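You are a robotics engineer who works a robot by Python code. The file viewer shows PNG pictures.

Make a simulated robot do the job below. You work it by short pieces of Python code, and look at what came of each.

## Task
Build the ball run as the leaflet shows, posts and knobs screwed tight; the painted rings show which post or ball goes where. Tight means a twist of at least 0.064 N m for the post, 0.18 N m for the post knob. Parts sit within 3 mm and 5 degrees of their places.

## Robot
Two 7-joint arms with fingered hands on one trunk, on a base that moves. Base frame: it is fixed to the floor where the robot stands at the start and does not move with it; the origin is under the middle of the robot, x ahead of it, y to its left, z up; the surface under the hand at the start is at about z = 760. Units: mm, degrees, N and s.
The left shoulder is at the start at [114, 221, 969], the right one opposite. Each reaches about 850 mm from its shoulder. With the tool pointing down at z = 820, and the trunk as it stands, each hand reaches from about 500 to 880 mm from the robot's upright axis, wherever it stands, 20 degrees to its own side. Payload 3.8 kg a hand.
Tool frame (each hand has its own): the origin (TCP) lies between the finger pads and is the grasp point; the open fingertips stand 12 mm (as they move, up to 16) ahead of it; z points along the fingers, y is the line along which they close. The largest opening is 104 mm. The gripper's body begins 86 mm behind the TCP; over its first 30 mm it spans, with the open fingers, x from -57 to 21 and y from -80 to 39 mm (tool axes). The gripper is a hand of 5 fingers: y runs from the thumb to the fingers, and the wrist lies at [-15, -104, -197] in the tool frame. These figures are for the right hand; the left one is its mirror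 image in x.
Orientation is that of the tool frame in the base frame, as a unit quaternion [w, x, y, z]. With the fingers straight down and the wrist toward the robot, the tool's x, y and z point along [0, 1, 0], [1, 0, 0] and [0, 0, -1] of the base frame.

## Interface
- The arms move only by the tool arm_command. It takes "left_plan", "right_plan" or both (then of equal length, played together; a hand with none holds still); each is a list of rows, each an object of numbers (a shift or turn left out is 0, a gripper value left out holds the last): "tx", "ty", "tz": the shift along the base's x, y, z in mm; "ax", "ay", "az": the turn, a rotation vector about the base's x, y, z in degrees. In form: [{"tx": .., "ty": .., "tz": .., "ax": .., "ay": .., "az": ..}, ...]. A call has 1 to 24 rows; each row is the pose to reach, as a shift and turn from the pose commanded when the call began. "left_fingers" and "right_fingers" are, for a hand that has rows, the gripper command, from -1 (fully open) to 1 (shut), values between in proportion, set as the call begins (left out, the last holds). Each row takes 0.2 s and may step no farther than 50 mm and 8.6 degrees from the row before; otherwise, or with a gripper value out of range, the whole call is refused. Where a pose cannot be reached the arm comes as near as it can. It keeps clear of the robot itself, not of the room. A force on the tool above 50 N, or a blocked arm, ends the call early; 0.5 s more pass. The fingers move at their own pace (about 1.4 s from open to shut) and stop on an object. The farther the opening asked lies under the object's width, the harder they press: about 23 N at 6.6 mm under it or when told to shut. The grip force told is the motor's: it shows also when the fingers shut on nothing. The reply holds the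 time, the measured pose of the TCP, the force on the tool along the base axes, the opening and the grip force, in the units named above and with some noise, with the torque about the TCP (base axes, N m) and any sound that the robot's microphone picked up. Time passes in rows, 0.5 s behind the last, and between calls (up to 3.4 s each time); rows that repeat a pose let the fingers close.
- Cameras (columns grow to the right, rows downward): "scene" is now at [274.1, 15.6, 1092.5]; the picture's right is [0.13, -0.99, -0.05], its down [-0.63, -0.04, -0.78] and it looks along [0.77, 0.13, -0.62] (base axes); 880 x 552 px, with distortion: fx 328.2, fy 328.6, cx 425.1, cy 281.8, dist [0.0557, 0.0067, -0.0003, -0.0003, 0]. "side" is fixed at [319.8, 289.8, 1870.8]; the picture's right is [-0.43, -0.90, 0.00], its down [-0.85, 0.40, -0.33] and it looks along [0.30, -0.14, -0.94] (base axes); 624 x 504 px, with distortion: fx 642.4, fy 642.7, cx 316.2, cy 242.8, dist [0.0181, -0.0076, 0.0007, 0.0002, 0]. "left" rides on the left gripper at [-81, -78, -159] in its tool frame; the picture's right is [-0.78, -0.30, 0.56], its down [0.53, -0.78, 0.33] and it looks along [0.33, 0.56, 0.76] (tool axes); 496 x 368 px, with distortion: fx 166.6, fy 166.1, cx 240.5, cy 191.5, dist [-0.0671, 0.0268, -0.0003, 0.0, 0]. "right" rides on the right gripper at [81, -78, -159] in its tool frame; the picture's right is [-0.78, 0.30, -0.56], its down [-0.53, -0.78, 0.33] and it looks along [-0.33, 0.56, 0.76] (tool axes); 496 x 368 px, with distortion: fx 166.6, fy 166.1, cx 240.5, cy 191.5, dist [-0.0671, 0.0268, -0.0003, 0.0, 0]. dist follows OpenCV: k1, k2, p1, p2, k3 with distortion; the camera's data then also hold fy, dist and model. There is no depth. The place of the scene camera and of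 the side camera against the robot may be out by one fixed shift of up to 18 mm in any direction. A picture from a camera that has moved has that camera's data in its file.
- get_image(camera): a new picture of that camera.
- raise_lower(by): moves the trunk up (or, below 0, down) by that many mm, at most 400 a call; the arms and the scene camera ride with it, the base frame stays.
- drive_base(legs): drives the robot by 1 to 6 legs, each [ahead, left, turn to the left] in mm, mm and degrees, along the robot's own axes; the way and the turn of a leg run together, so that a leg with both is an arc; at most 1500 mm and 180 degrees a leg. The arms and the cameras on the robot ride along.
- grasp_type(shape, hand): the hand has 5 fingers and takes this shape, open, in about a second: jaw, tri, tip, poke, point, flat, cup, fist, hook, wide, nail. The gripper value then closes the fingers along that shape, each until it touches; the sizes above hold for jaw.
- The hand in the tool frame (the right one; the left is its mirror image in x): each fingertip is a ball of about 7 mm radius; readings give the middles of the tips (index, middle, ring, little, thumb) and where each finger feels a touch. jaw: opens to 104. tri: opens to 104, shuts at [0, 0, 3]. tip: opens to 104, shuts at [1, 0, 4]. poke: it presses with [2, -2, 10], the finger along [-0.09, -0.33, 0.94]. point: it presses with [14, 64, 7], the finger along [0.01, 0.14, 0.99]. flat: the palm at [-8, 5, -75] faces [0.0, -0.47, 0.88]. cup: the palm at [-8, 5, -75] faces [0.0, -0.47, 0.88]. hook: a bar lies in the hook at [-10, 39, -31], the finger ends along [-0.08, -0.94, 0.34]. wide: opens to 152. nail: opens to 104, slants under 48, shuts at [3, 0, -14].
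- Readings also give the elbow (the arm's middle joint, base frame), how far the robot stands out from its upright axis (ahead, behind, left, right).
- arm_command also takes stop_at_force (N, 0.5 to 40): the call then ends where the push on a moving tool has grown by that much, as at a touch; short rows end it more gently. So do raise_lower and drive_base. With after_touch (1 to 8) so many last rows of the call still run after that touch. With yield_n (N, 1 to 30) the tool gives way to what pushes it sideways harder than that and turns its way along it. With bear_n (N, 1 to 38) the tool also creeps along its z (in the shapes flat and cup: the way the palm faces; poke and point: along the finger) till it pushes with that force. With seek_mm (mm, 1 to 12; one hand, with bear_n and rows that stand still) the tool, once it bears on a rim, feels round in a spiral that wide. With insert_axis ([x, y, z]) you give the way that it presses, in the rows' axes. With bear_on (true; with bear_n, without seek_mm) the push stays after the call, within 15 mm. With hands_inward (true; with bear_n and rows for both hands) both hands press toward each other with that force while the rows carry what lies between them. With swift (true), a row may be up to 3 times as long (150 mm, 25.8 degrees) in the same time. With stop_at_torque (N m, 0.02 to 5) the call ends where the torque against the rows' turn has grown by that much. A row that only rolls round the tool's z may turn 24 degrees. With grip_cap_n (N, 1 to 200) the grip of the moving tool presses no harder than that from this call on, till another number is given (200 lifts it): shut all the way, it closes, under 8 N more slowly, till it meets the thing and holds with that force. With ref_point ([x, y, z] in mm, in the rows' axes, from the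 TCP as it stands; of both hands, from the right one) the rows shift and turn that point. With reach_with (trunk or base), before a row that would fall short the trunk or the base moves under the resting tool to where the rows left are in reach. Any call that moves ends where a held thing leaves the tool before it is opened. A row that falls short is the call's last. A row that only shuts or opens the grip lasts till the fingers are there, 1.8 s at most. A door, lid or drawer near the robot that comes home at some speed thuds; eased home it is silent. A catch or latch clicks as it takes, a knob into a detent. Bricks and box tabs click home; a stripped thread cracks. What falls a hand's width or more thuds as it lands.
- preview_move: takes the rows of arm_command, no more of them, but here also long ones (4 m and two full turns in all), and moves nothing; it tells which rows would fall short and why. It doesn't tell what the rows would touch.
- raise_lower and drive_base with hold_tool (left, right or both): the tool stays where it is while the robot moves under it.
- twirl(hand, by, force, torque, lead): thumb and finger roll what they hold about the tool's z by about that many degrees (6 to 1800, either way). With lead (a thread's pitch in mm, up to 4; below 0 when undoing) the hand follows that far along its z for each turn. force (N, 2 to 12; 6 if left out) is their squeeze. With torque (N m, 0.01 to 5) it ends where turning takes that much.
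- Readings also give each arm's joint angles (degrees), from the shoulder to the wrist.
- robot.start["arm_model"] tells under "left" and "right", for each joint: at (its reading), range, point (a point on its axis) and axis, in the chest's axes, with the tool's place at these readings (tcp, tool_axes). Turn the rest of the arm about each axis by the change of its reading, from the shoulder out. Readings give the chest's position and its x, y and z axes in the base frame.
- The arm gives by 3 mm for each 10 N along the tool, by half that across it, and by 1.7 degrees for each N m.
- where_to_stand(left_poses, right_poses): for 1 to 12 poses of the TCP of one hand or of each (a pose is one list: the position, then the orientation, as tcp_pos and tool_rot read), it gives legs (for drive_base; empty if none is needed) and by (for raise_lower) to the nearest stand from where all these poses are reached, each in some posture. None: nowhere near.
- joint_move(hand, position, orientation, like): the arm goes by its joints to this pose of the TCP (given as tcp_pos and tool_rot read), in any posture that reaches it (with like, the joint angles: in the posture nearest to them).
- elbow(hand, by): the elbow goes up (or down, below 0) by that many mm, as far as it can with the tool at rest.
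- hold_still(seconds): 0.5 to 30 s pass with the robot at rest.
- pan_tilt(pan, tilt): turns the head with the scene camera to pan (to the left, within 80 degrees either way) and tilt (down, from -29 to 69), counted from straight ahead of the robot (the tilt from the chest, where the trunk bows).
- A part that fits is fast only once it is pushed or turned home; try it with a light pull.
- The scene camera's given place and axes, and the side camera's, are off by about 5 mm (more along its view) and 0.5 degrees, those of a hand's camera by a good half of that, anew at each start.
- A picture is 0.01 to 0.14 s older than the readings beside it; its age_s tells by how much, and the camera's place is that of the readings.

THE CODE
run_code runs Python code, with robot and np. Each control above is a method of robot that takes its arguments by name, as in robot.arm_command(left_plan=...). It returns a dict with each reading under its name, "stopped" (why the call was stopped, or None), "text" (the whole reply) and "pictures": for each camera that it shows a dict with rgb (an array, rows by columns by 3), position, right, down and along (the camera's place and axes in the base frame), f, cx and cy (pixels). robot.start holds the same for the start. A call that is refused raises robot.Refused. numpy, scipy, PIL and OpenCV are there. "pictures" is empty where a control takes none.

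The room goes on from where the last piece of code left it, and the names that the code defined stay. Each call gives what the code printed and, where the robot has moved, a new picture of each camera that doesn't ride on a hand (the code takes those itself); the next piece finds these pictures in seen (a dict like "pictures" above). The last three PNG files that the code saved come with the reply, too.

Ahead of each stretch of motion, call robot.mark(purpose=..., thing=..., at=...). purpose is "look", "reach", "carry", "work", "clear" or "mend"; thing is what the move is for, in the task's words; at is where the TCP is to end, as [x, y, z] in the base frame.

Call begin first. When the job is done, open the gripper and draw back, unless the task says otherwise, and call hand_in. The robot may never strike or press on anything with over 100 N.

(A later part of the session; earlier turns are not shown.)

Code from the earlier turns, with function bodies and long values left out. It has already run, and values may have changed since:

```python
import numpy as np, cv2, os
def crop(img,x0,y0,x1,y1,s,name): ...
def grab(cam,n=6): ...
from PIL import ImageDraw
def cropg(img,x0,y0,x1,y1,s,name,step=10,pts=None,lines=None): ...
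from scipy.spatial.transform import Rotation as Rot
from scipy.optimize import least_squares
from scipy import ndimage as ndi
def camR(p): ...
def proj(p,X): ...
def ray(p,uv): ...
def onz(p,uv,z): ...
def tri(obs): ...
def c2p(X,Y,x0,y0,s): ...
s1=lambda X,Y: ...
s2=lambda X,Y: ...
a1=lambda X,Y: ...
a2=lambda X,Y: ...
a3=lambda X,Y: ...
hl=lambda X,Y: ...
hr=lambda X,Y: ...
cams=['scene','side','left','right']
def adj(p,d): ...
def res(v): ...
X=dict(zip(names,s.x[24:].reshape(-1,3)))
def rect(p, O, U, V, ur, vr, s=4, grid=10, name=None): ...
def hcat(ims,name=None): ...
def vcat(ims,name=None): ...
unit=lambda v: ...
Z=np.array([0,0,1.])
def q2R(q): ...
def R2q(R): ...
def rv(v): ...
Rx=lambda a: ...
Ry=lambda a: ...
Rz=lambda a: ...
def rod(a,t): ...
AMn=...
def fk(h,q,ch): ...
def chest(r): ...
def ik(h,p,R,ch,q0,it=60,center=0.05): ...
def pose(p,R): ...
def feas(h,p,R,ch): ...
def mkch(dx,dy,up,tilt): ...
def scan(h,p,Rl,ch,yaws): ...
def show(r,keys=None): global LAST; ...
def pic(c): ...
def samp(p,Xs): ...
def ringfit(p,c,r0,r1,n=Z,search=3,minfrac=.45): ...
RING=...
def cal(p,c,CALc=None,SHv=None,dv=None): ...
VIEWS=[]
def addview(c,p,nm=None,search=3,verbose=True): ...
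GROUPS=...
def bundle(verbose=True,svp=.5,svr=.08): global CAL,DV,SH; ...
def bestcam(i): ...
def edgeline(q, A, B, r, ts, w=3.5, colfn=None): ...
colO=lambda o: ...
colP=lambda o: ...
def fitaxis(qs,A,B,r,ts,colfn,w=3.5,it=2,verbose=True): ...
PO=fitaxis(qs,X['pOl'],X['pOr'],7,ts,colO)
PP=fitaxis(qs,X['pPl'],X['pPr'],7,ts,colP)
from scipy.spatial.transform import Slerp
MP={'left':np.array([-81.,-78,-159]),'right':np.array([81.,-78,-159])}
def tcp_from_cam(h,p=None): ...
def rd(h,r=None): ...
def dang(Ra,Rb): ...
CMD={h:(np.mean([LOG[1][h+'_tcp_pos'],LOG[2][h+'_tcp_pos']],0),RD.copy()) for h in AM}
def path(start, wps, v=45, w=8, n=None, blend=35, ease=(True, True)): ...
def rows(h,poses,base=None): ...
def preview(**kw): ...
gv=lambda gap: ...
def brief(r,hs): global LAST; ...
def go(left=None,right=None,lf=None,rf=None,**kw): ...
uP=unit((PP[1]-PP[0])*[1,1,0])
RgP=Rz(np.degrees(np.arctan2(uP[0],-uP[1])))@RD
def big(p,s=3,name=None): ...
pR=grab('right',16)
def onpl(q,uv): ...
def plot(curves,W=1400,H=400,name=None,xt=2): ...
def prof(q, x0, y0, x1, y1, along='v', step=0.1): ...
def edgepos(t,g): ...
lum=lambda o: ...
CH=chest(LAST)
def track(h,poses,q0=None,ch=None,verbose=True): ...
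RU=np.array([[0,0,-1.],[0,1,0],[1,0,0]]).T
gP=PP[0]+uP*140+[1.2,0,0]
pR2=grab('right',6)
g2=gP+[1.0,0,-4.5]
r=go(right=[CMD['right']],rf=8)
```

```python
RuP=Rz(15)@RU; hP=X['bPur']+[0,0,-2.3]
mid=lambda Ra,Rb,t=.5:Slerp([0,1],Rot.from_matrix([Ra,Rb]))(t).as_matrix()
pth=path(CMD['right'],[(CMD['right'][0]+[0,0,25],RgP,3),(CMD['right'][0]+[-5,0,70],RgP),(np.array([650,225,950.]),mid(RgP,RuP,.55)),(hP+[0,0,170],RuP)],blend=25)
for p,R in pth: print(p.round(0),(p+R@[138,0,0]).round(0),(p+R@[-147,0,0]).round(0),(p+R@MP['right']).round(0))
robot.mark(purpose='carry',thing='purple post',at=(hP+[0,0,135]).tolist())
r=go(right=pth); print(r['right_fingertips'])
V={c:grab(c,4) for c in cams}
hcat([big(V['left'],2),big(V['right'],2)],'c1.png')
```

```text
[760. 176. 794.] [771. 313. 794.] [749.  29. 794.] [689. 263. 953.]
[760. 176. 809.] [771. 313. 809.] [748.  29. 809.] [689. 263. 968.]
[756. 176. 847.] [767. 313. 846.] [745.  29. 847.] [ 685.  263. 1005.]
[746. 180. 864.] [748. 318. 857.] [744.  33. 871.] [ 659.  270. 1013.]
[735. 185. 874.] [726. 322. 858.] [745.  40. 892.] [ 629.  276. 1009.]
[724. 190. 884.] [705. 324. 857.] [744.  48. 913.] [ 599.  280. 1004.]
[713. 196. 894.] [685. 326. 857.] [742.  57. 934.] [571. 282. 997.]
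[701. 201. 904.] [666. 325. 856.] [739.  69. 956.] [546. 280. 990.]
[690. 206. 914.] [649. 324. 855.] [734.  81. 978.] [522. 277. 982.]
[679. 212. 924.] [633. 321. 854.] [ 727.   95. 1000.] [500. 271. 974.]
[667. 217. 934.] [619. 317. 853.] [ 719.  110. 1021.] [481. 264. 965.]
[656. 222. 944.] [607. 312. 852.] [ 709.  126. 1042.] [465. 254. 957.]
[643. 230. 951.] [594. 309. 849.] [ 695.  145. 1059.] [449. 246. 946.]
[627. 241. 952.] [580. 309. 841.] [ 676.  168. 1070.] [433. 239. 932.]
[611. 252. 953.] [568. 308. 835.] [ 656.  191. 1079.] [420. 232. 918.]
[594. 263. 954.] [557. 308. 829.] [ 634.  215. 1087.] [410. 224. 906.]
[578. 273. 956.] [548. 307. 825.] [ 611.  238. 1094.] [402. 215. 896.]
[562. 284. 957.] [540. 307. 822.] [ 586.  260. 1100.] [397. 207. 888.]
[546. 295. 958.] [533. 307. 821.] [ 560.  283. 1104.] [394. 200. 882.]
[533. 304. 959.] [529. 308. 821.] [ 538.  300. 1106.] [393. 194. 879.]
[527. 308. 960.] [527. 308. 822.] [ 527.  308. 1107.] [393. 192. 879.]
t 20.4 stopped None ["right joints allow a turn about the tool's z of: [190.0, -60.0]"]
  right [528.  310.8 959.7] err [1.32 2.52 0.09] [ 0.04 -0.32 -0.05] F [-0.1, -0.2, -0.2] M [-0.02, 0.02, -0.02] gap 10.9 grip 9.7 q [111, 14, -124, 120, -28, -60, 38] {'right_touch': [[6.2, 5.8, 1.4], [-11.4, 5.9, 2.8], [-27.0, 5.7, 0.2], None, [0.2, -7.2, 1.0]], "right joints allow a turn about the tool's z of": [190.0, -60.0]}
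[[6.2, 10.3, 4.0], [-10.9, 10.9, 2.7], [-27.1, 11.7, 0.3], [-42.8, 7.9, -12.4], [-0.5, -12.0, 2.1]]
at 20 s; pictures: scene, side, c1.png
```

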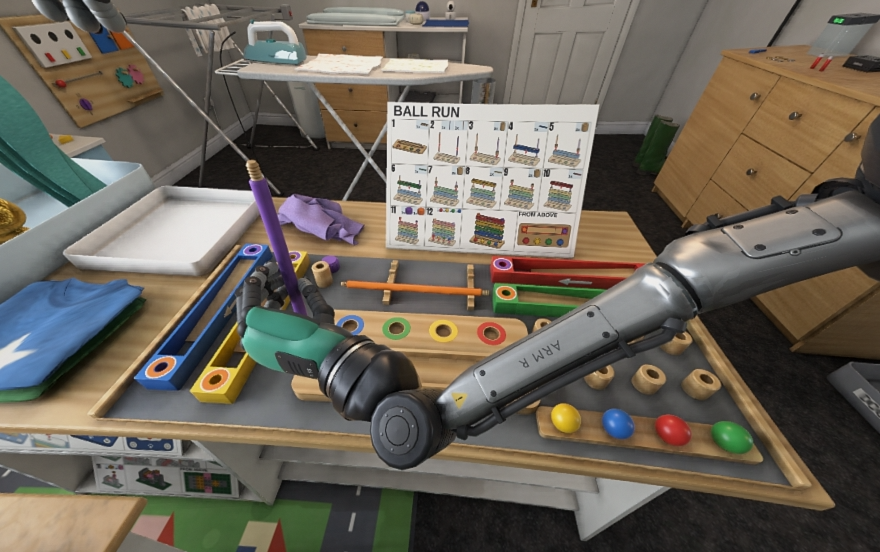

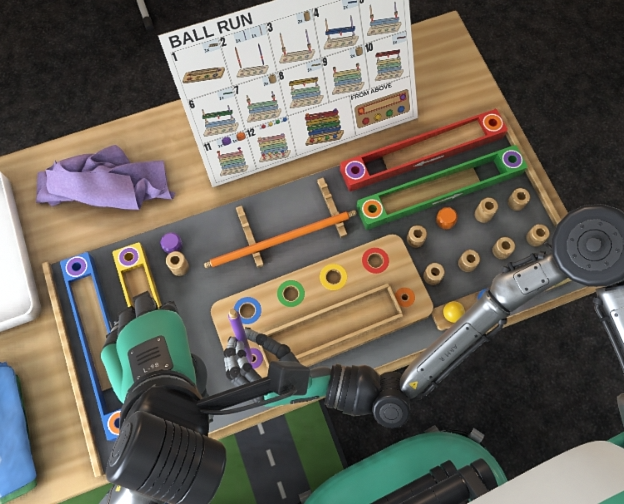

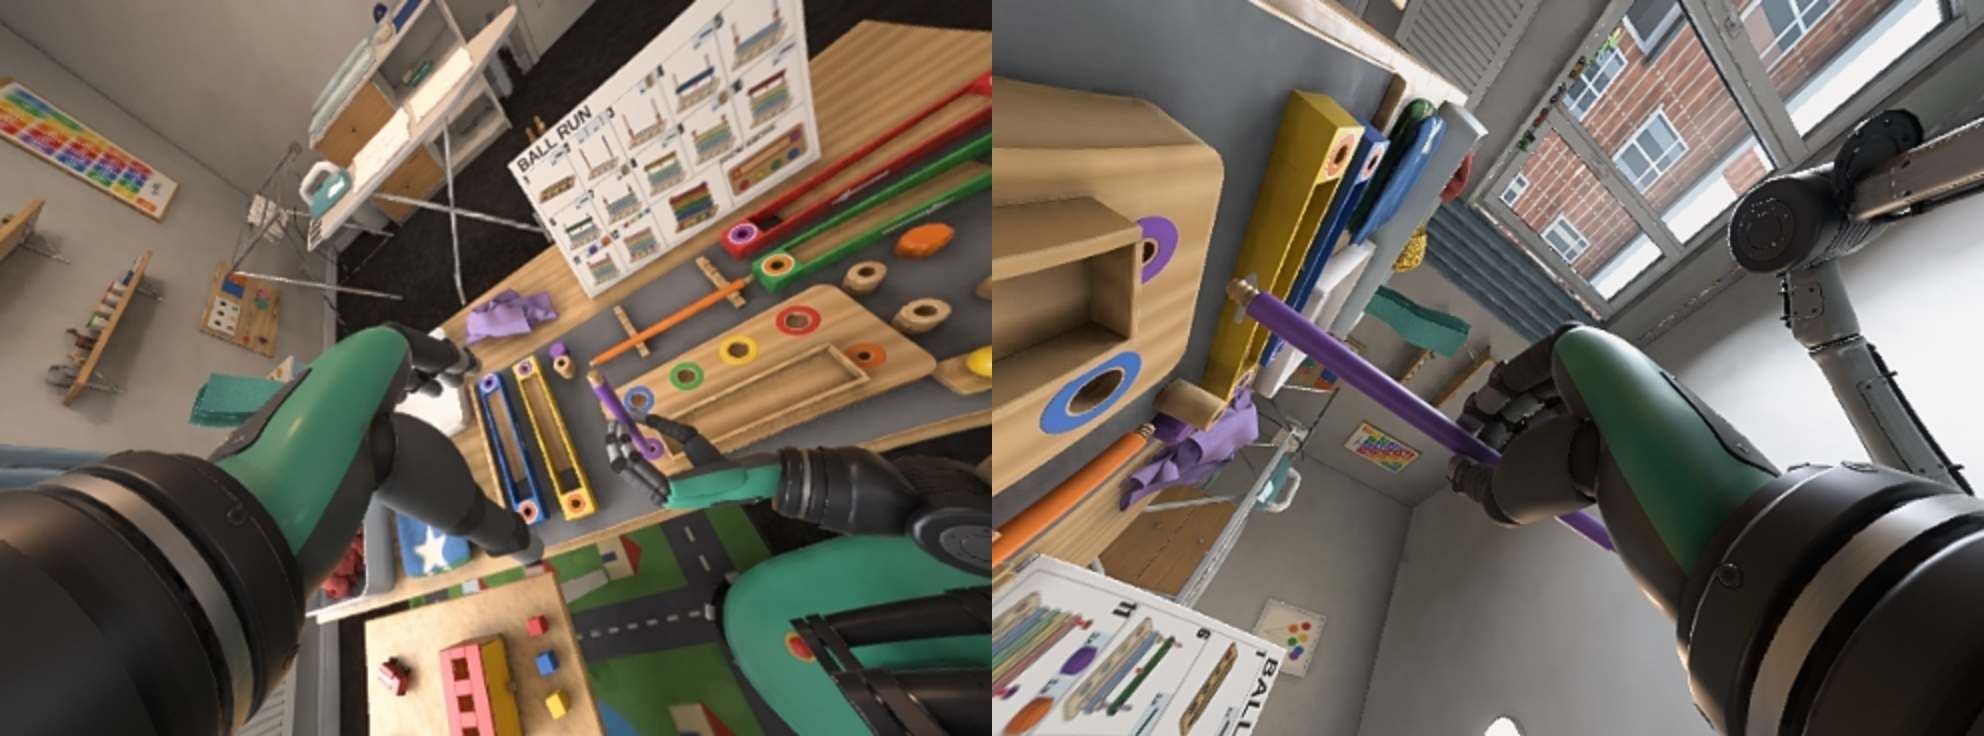

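```python
def addview(c,p,nm=None,search=3,mindown=.35,verbose=True,sig=.15):
    q=cal(p,c); obs={}
    for n in (nm or RING):
        v=X[n]-q['position']
        if v@q['along']<.45*np.linalg.norm(v) or -v[2]<mindown*np.linalg.norm(v): continue
        f=ringfit(q,X[n],*RING[n],search=search)
        if f is None or f[2]>.45 or f[1]<.6: continue
        obs[n]=proj(q,f[0])[0]
        if verbose: print(n,(f[0]-X[n])[:2].round(1),end='; ')
    VIEWS.append(dict(c=c,p=p,obs=obs,sig=sig)); print('\n',c,len(obs)); return len(VIEWS)-1
addview('right',pR,['grnO','redP','bGrn','bBlu']); addview('right',pR2,['grnO','tL'])
iL=addview('left',V['left'],search=2); iS=addview('scene',V['scene'],search=1)
q=cal(V['right'],'right')
hcat([rect(q,X[n],[0,-1,0],[1,0,0],(-40,40),(-40,40),5) for n in ['bBlu','bPur','yelO','bluO']],'c1.png')
iR=addview('right',V['right'],['bBlu','bPur','yelO','bluO'],search=8,mindown=.1,sig=.25)
```

```text
grnO [2.3 2.2]; 
 right 1
grnO [2.5 2.4]; 
 right 1
bRed [-0.2 -0.2]; bGrn [-0.4 -0.3]; bBlu [ 0.1 -1. ]; redP [-0.1 -0.4]; grnO [-0.3 -0.3]; bluP [-0.5 -0.9]; bluO [-0.3 -1.6]; sA [ 0.4 -0. ]; sB [-0.5  0.1]; tL [-0.4  0.1]; 
 left 10
bRed [0.7 0.7]; bYel [0.5 0.8]; bGrn [0.4 0.9]; bBlu [0.7 0.8]; redP [0.9 0.6]; grnO [0.6 0.6]; bluP [0.1 0.7]; bluO [0.7 0.9]; yelO [0.7 1. ]; sD [0.5 0.3]; sE [0.4 0.5]; sF [-0.2 -0.1]; tL [0.3 1. ]; 
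 scene 13
bBlu [-5.3 -3.9]; 
 right 1
at 20 s; pictures: c1.png
```

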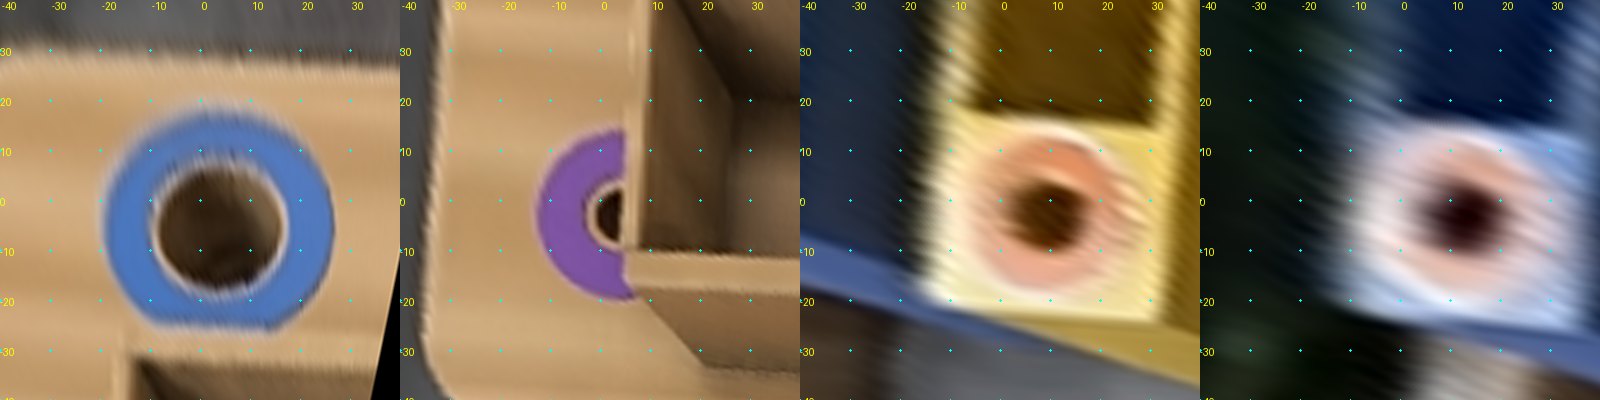

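```python
for n,(u_,v_) in dict(bPur=(4.0,-2.6),yelO=(9.7,-3),bluO=(12,-3.3)).items(): VIEWS[iR]['obs'][n]=proj(q,X[n]+[v_,-u_,0])[0]
Xold={k:v.copy() for k,v in X.items()}
bundle()
sh=np.mean([X[n]-Xold[n] for n in GROUPS[0]],0); print('shift',sh)
for n in X:
    if n not in RING: X[n]=X[n]+sh
PO=(PO[0]+sh,PO[1]+sh)
Q={'scene':bestcam(iS),'left':bestcam(iL),'right':bestcam(iR),'side':adj(cal(V['side'],'side'),DV[1])}
p_,R_=tcp_from_cam('right',V['right'])
A,B=fitaxis(list(Q.values()),p_+R_@[138,-3,0],p_+R_@[-147,3,0],7,np.arange(20,266,6),colP,it=3); print(A,B,unit(B-A),p_)
ims=[]
for c in Q:
    u=unit(B-A); w=unit(np.cross(u,(A+B)/2-Q[c]['position'])); ims.append(rect(Q[c],A,u,w,(-20,300),(-20,20),5))
vcat(ims,'c1.png')
```

```text
rms 0.4563359278288405 SH [ 8.99  0.21 -4.89]
{'scene': array([-0.06, -1.37,  1.7 ,  0.49, -0.19, -0.5 ]), 'side': array([0.52, 0.16, 1.45, 0.03, 0.28, 0.13]), 'left': array([-1.45,  0.24, -3.12, -0.06, -0.03,  0.15]), 'right': array([ 1.42,  0.67,  0.94, -0.16, -0.  ,  0.12])}
[[ 0.03  0.64  0.16 -0.01 -0.02 -0.01]
 [ 0.    0.   -0.   -0.    0.   -0.  ]
 [-0.27 -0.02  0.39 -0.    0.03 -0.03]
 [ 0.24  0.83 -0.2   0.11 -0.02  0.06]
 [-0.07 -0.21  0.03 -0.   -0.01  0.  ]
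 [ 0.17  0.03 -0.1   0.   -0.01  0.01]
 [-0.08 -0.12 -0.13  0.03 -0.01  0.06]
 [-0.45 -0.19  0.25 -0.04  0.04 -0.04]
 [-0.5  -0.11  0.22 -0.03  0.03 -0.05]
 [ 0.11  0.05 -0.09  0.01 -0.01  0.  ]
 [ 0.02 -0.42 -0.17  0.01  0.01  0.02]
 [-0.09  0.94  0.3   0.06 -0.04  0.02]]
bBlu [605.66 283.37 791.51] [0.99 1.17 1.17]
bGrn [600.7  203.85 791.52] [0.99 1.15 1.17]
bOra [510.63  30.21 791.53] [1.04 1.14 1.17]
bPur [527.26 307.92 791.54] [0.97 1.18 1.16]
bRed [591.13  45.08 791.54] [1.03 1.13 1.17]
bYel [596.23 125.22 791.54] [1.01 1.14 1.17]
bluO [523.93 540.21 799.48] [1.03 1.36 1.17]
bluP [801.83 518.73 799.45] [1.18 1.42 1.17]
grnO [678.02   7.65 799.44] [1.07 1.16 1.17]
grnP [ 654.91 -269.96  799.48] [1.28 1.31 1.17]
redO [ 736.16 -276.48  799.48] [1.33 1.34 1.17]
redP [759.15   0.94 799.46] [1.13 1.19 1.17]
sA [600.85 -42.37 800.71] [1.09 1.15 1.18]
sB [526.27 -36.44 800.74] [1.07 1.14 1.18]
sC [ 520.81 -103.81  800.74] [1.11 1.17 1.18]
sD [ 515.27 -171.21  800.74] [1.16 1.21 1.18]
sE [ 509.8  -238.69  800.71] [1.21 1.27 1.18]
sF [ 584.   -244.63  800.72] [1.24 1.28 1.18]
tL [734.26 360.56 813.52] [1.06 1.26 1.18]
tR [ 589.88 -177.33  813.51] [1.17 1.23 1.18]
yelO [502.25 454.21 799.46] [0.99 1.27 1.17]
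yelP [779.91 431.41 799.48] [1.12 1.34 1.17]
shift [ 0.62 -0.54 -0.4 ]
 n 28 r 6.63 res 0.14; n 24 r 5.93 res -0.93; n 23 r 6.04 res 0.14; n 16 r 6.27 res 0.61;
[524.73 315.39 821.57] [ 529.94  302.89 1106.97] [ 0.02 -0.04  1.  ] [527.7  310.99 959.73]
at 20 s; pictures: c1.png
```

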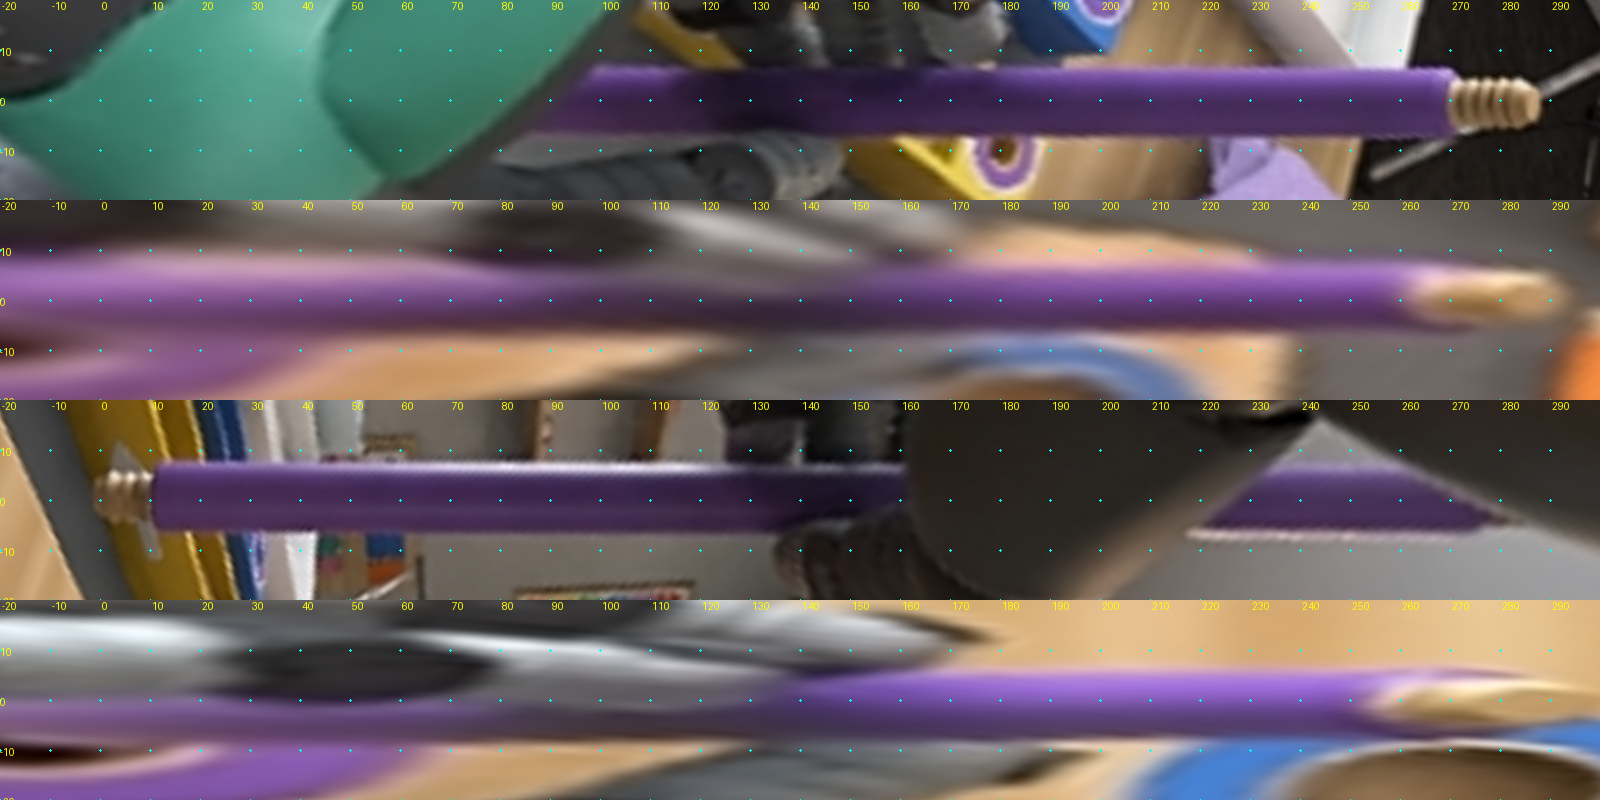

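```python
def edges2(q,A,B,r,ts,w=2.5):
    # centre offsets from the strongest colour steps near both outlines
    u=unit(B-A); out=[]; ss=np.arange(-r-w-1.5,r+w+1.51,.1)
    for t_ in ts:
        c=A+u*t_; n=unit(np.cross(u,c-q['position']))
        o,ok=samp(q,c+ss[None,:,None]*n+np.array([-2,-1,0,1,2])[:,None,None]*u)
        if not ok.all(): continue
        o=o.mean(0); g=np.linalg.norm(ndi.gaussian_filter1d(o,3,axis=0,order=1),axis=1); e=[]
        for sg in (-1,1):
            k=np.where(np.abs(ss-sg*r)<w)[0]; j=k[g[k].argmax()]
            if g[j]<1.0 or j in (k[0],k[-1]): break
            kk=np.arange(j-8,j+9); wt=np.clip(g[kk]-.6*g[j],0,None); e.append((ss[kk]*wt).sum()/wt.sum())
        if len(e)==2 and abs((e[1]-e[0])/2-r)<.7: out.append((c+n*(e[0]+e[1])/2,n,(e[1]-e[0])/2,t_,o[len(ss)//2]))
    return out
isP=lambda o:o[2]>o[1]*1.25 and o[0]>o[1]*1.1
isO=lambda o:o[0]>o[1]*1.4 and o[1]>o[2]*1.25
def fitpost(Q,A,B,iscol,through=None,sig=None,ts=np.arange(18,266,5),r=6.8):
    sig=sig or {'scene':.25,'right':.25,'left':.5,'side':.5}
    for it in range(3):
        u=unit(B-A);L=np.linalg.norm(B-A); e1=unit(np.cross(u,[0,1,0]));e2=np.cross(u,e1)
        E={c:[e for e in edges2(Q[c],A,B,r,ts) if iscol(e[4])] for c in Q}
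        at=lambda x,t_:A+(e1*x[0]+e2*x[1])*(1-t_/L)+(e1*x[2]+e2*x[3])*t_/L+u*t_
        def res(x):
            o=[(at(x,e[3])-e[0])@e[1]/sig[c]/np.sqrt(max(1,len(E[c])/3)) for c in E for e in E[c]]
            if through is not None:
                d=at(x,(through[0]-A)@u)-through[0]; o+=[d@e1/through[1],d@e2/through[1]]
            return np.r_[o,x/20]
        f=least_squares(res,np.zeros(4),loss='soft_l1',f_scale=.5); x=f.x
        rs={c:[(e[3],(at(x,e[3])-e[0])@e[1]) for e in E[c]] for c in E}
        A,B=at(x,0),at(x,L)
    for c in rs:
        if rs[c]: a=np.array(rs[c]); print(' ',c,len(a),'t',a[:,0].min(),a[:,0].max(),'res',np.percentile(a[:,1],[25,50,75]).round(2),'r',np.median([e[2] for e in E[c]]).round(2))
    print('  sd',np.sqrt(np.diag(np.linalg.inv(f.jac.T@f.jac))),'A',A,'B',B,'lean',np.degrees(unit(B-A)[:2]))
    return A,B
A,B=fitpost(Q,A,B,isP,through=(p_+R_@[0,-.7,.5],.8))
A=A+unit(B-A)*-1.5
def alignrot(a,b):
    ax=np.cross(a,b); s_=np.linalg.norm(ax); return rod(ax/s_,np.arctan2(s_,a@b)) if s_>1e-9 else np.eye(3)
def shiftpose(cmd,act_p,Rc,pt_from,pt_to):
    # new commanded pose so that the point (riding with the tool) goes to pt_to, the tool turning by Rc
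    return (cmd[0]+(pt_to+Rc@(act_p-pt_from))-act_p,Rc@cmd[1])
Rc=alignrot(unit(B-A),Z); hP=X['bPur'].copy()
tg=shiftpose(CMD['right'],p_,Rc,A,hP+[0,0,7]); print(tg[0],dang(Rc,np.eye(3)))
r=go(right=path(CMD['right'],[tg],v=10,w=2),rf=5.5); print(r['right_fingertips'])
V={c:grab(c,4) for c in cams}
big(V['right'],3,'c1.png')
```

```text
scene 29 t 93.0 263.0 res [-0.04  0.09  0.25] r 6.84
  left 28 t 73.0 258.0 res [-0.98 -0.46 -0.25] r 6.68
  right 21 t 18.0 263.0 res [-0.17 -0.15 -0.03] r 7.02
  side 24 t 133.0 253.0 res [0.13 0.4  0.68] r 6.74
  sd [1.1  0.81 0.92 0.51] A [523.86 315.35 821.58] B [ 528.9   301.97 1106.95] lean [ 1.01 -2.68]
[527.64 307.32 938.17] [-2.68 -1.01 -0.  ]
t 21.7 stopped None ["right joints allow a turn about the tool's z of: [190.0, -60.0]"]
  right [529.2 308.4 937.3] err [ 1.56  1.08 -0.87] [ 0.19  0.11 -0.04] F [0.7, -0.1, 0.4] M [0.0, 0.02, -0.01] gap 9.4 grip 14.0 q [110, 12, -126, 118, -29, -60, 37] {'right_touch': [[5.4, 7.3, 3.0], [-10.3, 6.5, 1.9], [-27.1, 4.8, -0.5], None, [0.2, -5.8, 1.5]], "right joints allow a turn about the tool's z of": [190.0, -60.0]}
[[6.2, 10.3, 4.0], [-10.9, 10.9, 2.7], [-28.0, 10.0, 1.3], [-42.8, 7.9, -12.4], [1.3, -11.0, 1.7]]
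at 22 s; pictures: scene, side, c1.png
```

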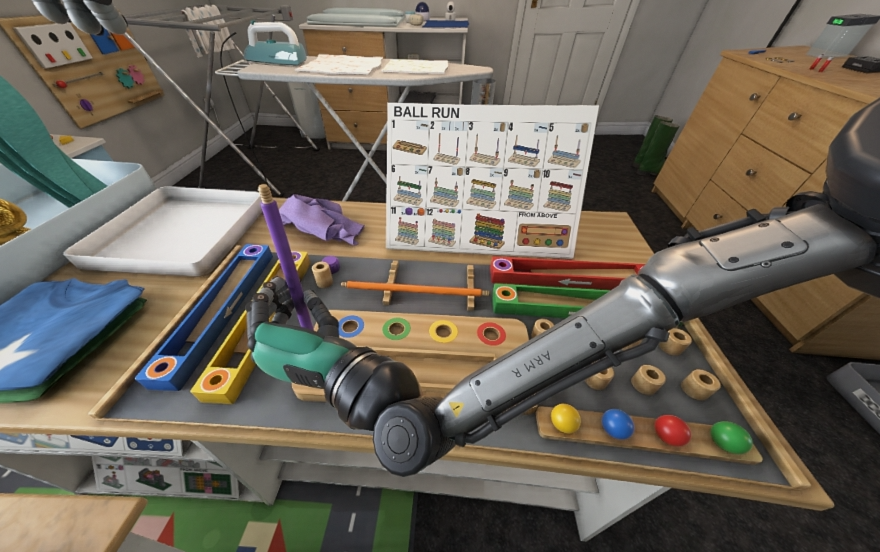

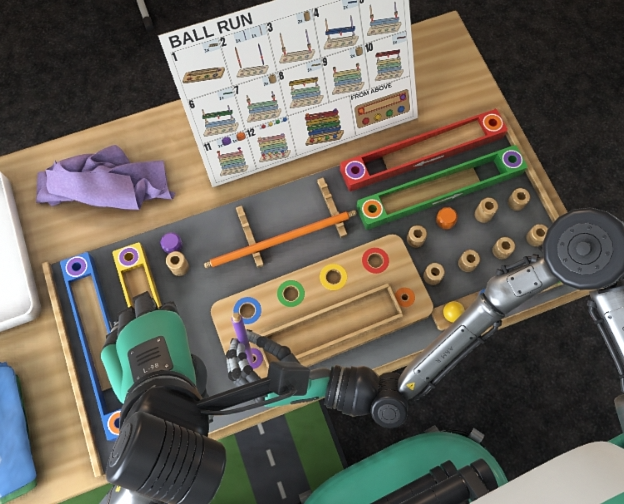

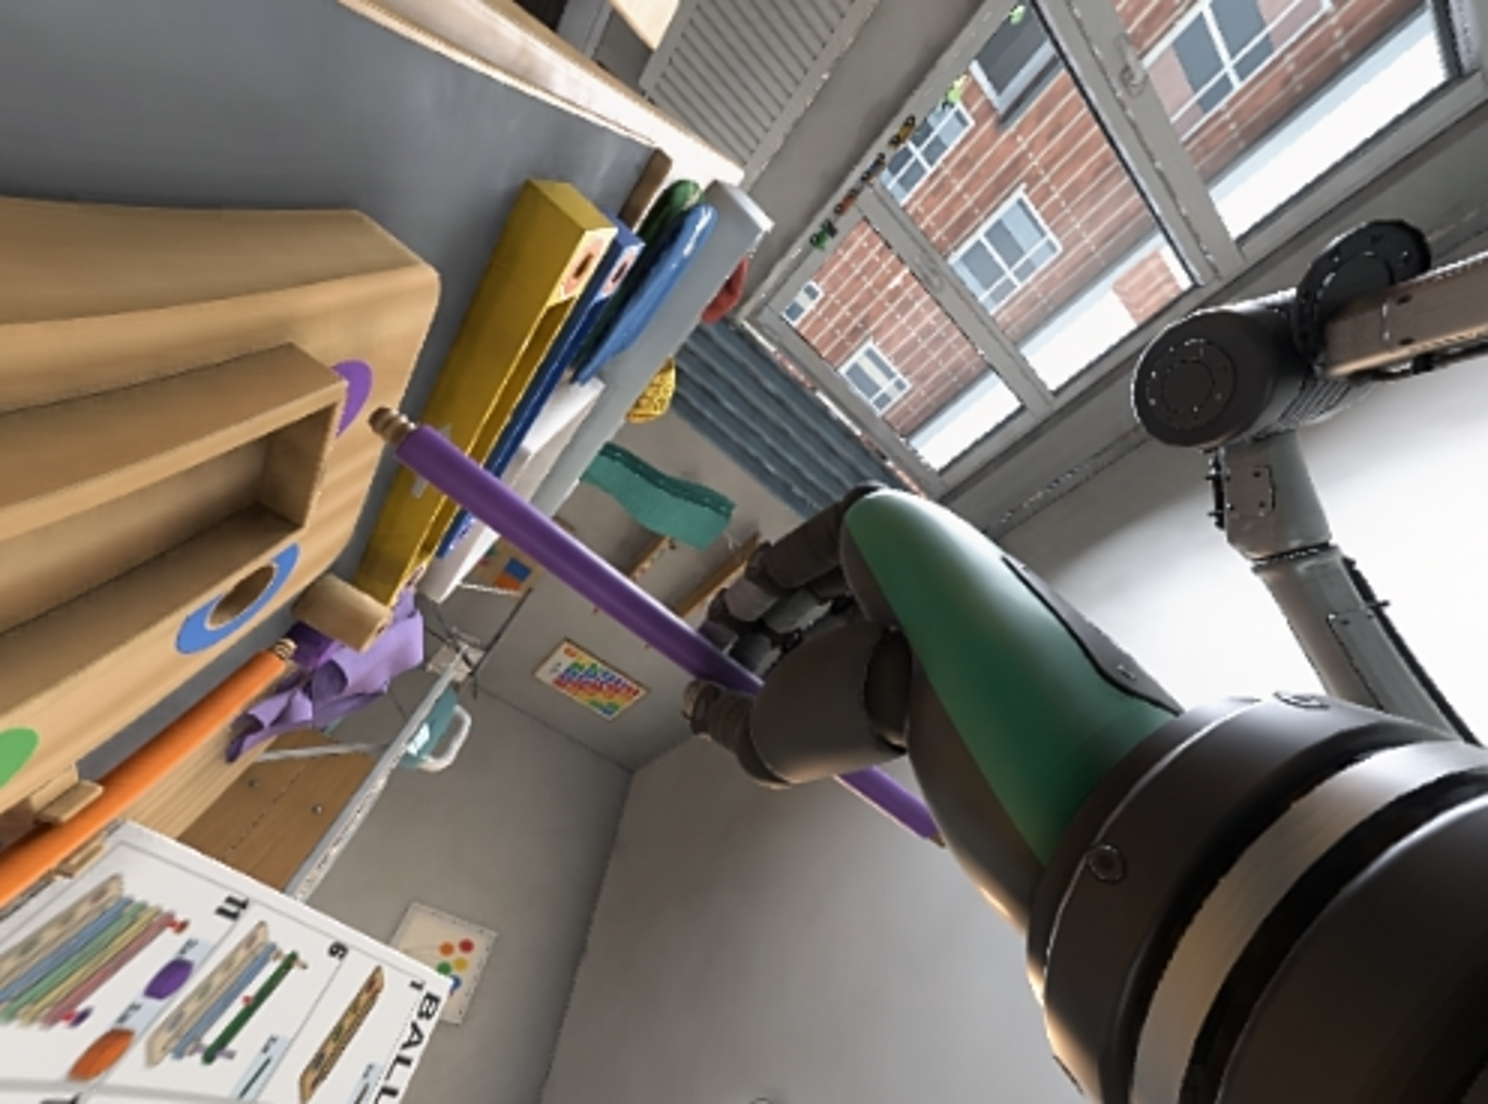

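```python
def localcal(c,p,nm=None,search=2,mindown=.3,extra=None,sp=.6,sr=.08,verbose=True):
    # the view's own small pose error, from rings whose places are known
    q=cal(p,c); ob=[]
    for n in (nm or [k for k in RING if k not in GONE]):
        v=X[n]-q['position']
        if v@q['along']<.45*np.linalg.norm(v) or -v[2]<mindown*np.linalg.norm(v): continue
        f=ringfit(q,X[n],*RING[n],search=search)
        if f is None or f[2]>.45 or f[1]<.6: continue
        ob.append((X[n],proj(q,f[0])[0],n))
    ob+=extra or []
    if not ob: return q
    f=least_squares(lambda d:np.r_[((proj(adj(q,d),[o[0] for o in ob])-np.array([o[1] for o in ob]))/.2).ravel(),d[:3]/sp,d[3:]/sr],np.zeros(6),loss='soft_l1')
    if verbose: print(' cal',c,[o[2] for o in ob],f.x,np.std(f.fun).round(2))
    return adj(q,f.x)
GONE=set()
Q={'scene':localcal('scene',V['scene'],search=0),'left':localcal('left',V['left'],search=0),'right':cal(V['right'],'right'),'side':adj(cal(V['side'],'side'),DV[1])}
p_,R_=tcp_from_cam('right',V['right'])
A,B=fitpost(Q,hP+[0,0,7],hP+[0,0,292],isP,through=(p_+R_@[0,-.4,1],.8)); print(p_,hP)
q=Q['right']; w=unit(np.cross(Z,hP-q['position'])); dd=np.cross(w,Z); print(w,dd)
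a=rect(q,hP,w,Z,(-30,30),(-10,40),10,5)
b=hcat([rect(q,X[n],w,dd,(-30,30),(-30,30),10,5) for n in ['bPur','bBlu']])
c_=hcat([rect(Q[c],hP,[0,-1,0],[1,0,0],(-30,30),(-30,30),10,5) for c in ['side','left']])
vcat([hcat([a,b]),c_],'c1.png')
```

```text
cal scene ['bRed', 'bYel', 'bGrn', 'bBlu', 'redP', 'grnO', 'bluP', 'bluO', 'yelO', 'sA', 'sD', 'sE', 'sF', 'tL'] [-0.14 -0.15 -0.13 -0.    0.01 -0.01] 0.28
 cal left ['bRed', 'bGrn', 'bBlu', 'redP', 'grnO', 'bluP', 'bluO', 'sA', 'sB', 'tL'] [ 0.1   0.12 -0.04  0.02 -0.01  0.01] 0.32
  scene 30 t 93.0 263.0 res [-1.03 -0.54 -0.01] r 7.09
  left 17 t 68.0 233.0 res [-0.4   0.17  0.4 ] r 6.53
  right 22 t 18.0 233.0 res [-0.03  0.21  0.53] r 7.06
  side 17 t 18.0 178.0 res [0.01 0.64 1.04] r 6.91
  sd [1.31 0.99 1.73 0.91] A [526.1  312.62 798.51] B [ 531.68  302.42 1083.59] lean [ 1.12 -2.05]
[528.52 307.39 938.27] [527.26 307.92 791.54]
[-0.68  0.74  0.  ] [ 0.74  0.68 -0.  ]
at 22 s; pictures: c1.png
```

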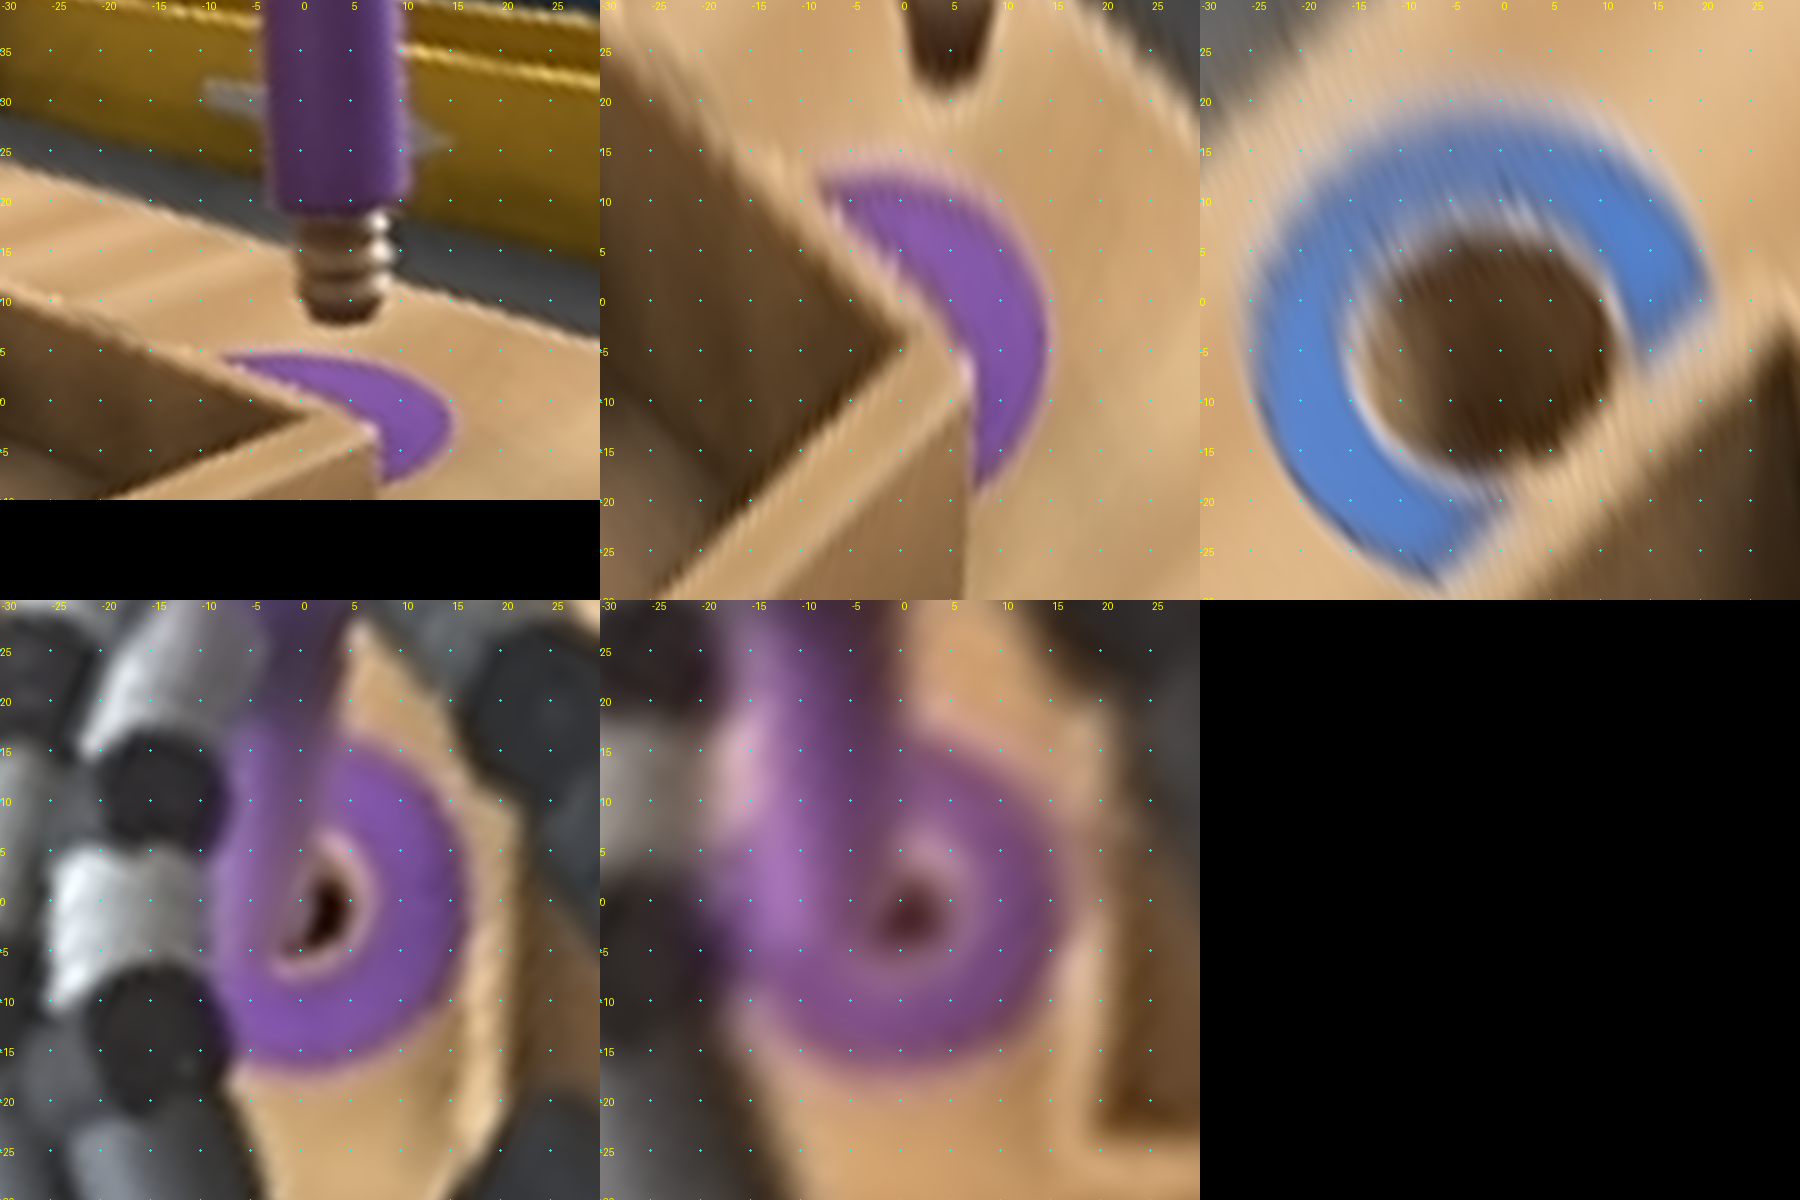

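```python
q=cal(V['right'],'right')
ex=[(X['bPur'],proj(q,X['bPur']-2.25*w-4.2*dd)[0],'bPur'),(X['bBlu'],proj(q,X['bBlu']-1.8*w-5.2*dd)[0],'bBlu')]
Q['right']=localcal('right',V['right'],nm=['tL'],extra=ex,sp=1.5,sr=.2)
VIEWS.append(dict(c='right',p=V['right'],obs={e[2]:e[1] for e in ex},sig=.25))
dp=Q['right']['position']-q['position']
for k in range(2): A,B=fitpost(Q,A+[-1,1,0] if k==0 else A,B+[0,-1.5,0] if k==0 else B,isP,through=(p_+dp+R_@[0,-.4,1],1.))
def showaxis(Q,A,B,name='c1.png'):
    ims=[]
    for c in Q:
        u=unit(B-A); w=unit(np.cross(u,(A+B)/2-Q[c]['position'])); im=rect(Q[c],A,u,w,(-20,300),(-16,16),5); d=ImageDraw.Draw(im)
        for s_ in (-7,7): d.line([(32*5,(16-s_)*5),(290*5,(16-s_)*5)],fill=(0,255,0))
        ims.append(im)
    return vcat(ims,name)
showaxis(Q,A,B)
```

```text
cal right ['bPur', 'bBlu'] [ 0.79  3.17  0.32  0.02 -0.09  0.19] 0.71
  scene 31 t 93.0 263.0 res [-0.02  0.07  0.38] r 6.91
  left 21 t 18.0 263.0 res [-0.55 -0.48 -0.38] r 6.39
  right 20 t 18.0 263.0 res [-0.11 -0.08 -0.04] r 6.97
  side 20 t 153.0 253.0 res [0.17 0.37 0.6 ] r 6.7
  sd [0.95 0.74 0.9  0.44] A [524.84 315.35 798.6 ] B [ 529.    300.59 1083.63] lean [ 0.83 -2.96]
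  scene 32 t 93.0 263.0 res [-0.03  0.07  0.35] r 6.91
  left 22 t 18.0 263.0 res [-0.55 -0.46 -0.4 ] r 6.35
  right 20 t 18.0 263.0 res [-0.11 -0.08 -0.04] r 6.98
  side 20 t 153.0 253.0 res [0.17 0.36 0.6 ] r 6.7
  sd [0.95 0.75 0.88 0.43] A [524.79 315.31 798.6 ] B [ 529.04  300.6  1083.63] lean [ 0.85 -2.95]
at 22 s; pictures: c1.png
```

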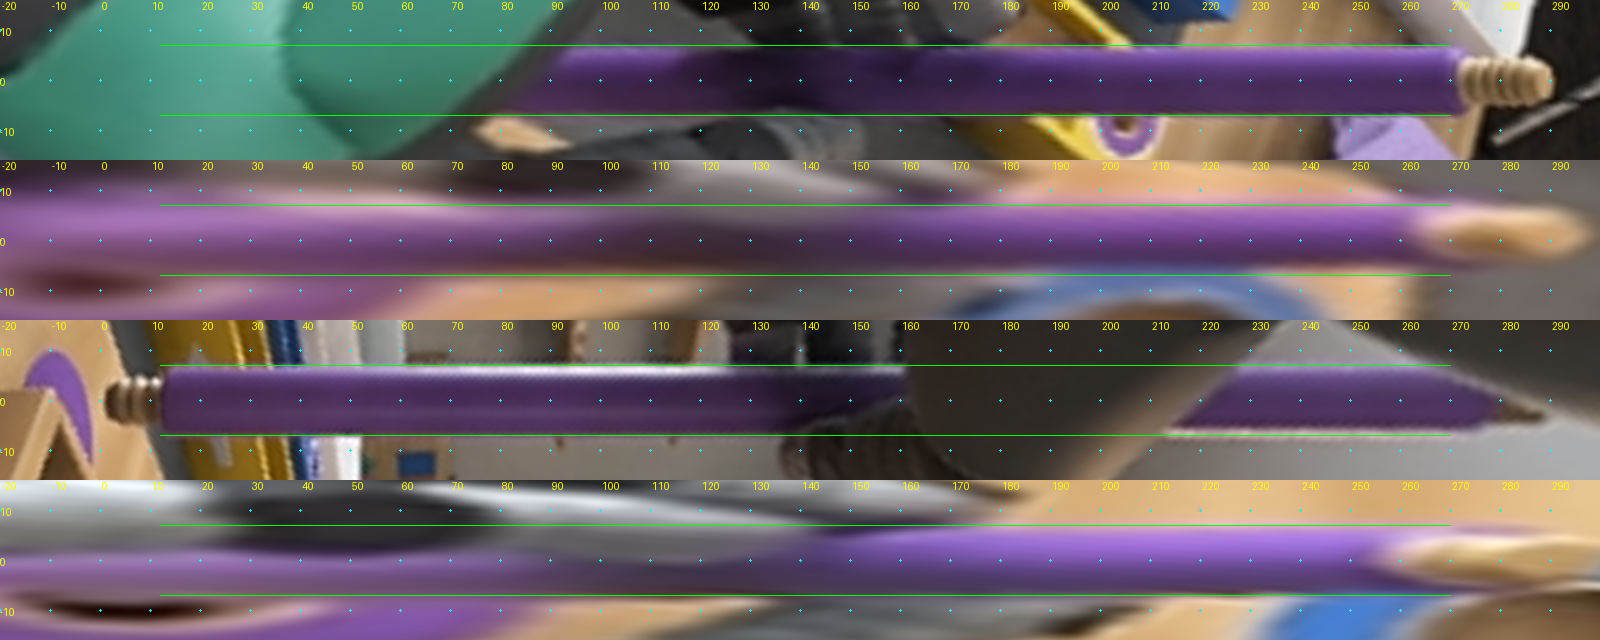

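```python
A=A+unit(B-A)*2
Rc=alignrot(unit(B-A),Z)
tg=shiftpose(CMD['right'],p_+dp,Rc,A,hP+[0,0,5]); print(tg[0]-CMD['right'][0],dang(Rc,np.eye(3)))
r=go(right=path(CMD['right'],[tg],v=10,w=1.5)); print(r['right_fingertips'])
V={c:grab(c,4) for c in cams}
q=cal(V['right'],'right'); p_,R_=tcp_from_cam('right',V['right']); print(p_)
w=unit(np.cross(Z,hP-q['position'])); dd=np.cross(w,Z)
Q={'scene':localcal('scene',V['scene'],search=0),'left':localcal('left',V['left'],search=0),'right':q,'side':adj(cal(V['side'],'side'),DV[1])}
a=rect(q,hP,w,Z,(-30,30),(-10,40),10,5)
b=hcat([rect(q,X[n],w,dd,(-30,30),(-30,30),10,5) for n in ['bPur','bBlu']])
c_=hcat([rect(Q[c],hP,[0,-1,0],[1,0,0],(-30,30),(-30,30),10,5) for c in ['side','left']])
vcat([hcat([a,b]),c_],'c1.png')
```

```text
[ 0.38 -0.17 -3.95] [-2.95 -0.85 -0.  ]
t 22.9 stopped None ["right joints allow a turn about the tool's z of: [190.0, -60.0]"]
  right [529.6 308.7 934.7] err [1.58 1.54 0.48] [ 0.3   0.18 -0.04] F [-0.7, 0.1, -0.1] M [0.03, 0.02, 0.02] gap 9.5 grip 14.4 q [111, 12, -127, 119, -27, -59, 35] {'right_touch': [[5.6, 6.5, 3.2], [-10.2, 6.0, 2.0], [-26.8, 5.1, 0.0], None, [-0.2, -6.7, 1.1]], "right joints allow a turn about the tool's z of": [190.0, -60.0]}
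[[6.2, 10.3, 4.0], [-10.9, 10.9, 2.7], [-28.0, 10.0, 1.3], [-42.8, 7.9, -12.4], [-0.3, -12.5, 2.2]]
[528.38 308.16 933.89]
 cal scene ['bRed', 'bYel', 'bGrn', 'bBlu', 'redP', 'grnO', 'bluP', 'bluO', 'yelO', 'sA', 'sD', 'sE', 'sF', 'tL'] [-0.17 -0.23 -0.16  0.    0.01 -0.  ] 0.88
 cal left ['bRed', 'bGrn', 'redP', 'grnO', 'bluP', 'bluO', 'sA', 'sB', 'tL'] [ 0.13  0.07 -0.11  0.02 -0.01  0.01] 0.24
at 23 s; pictures: scene, side, c1.png
```

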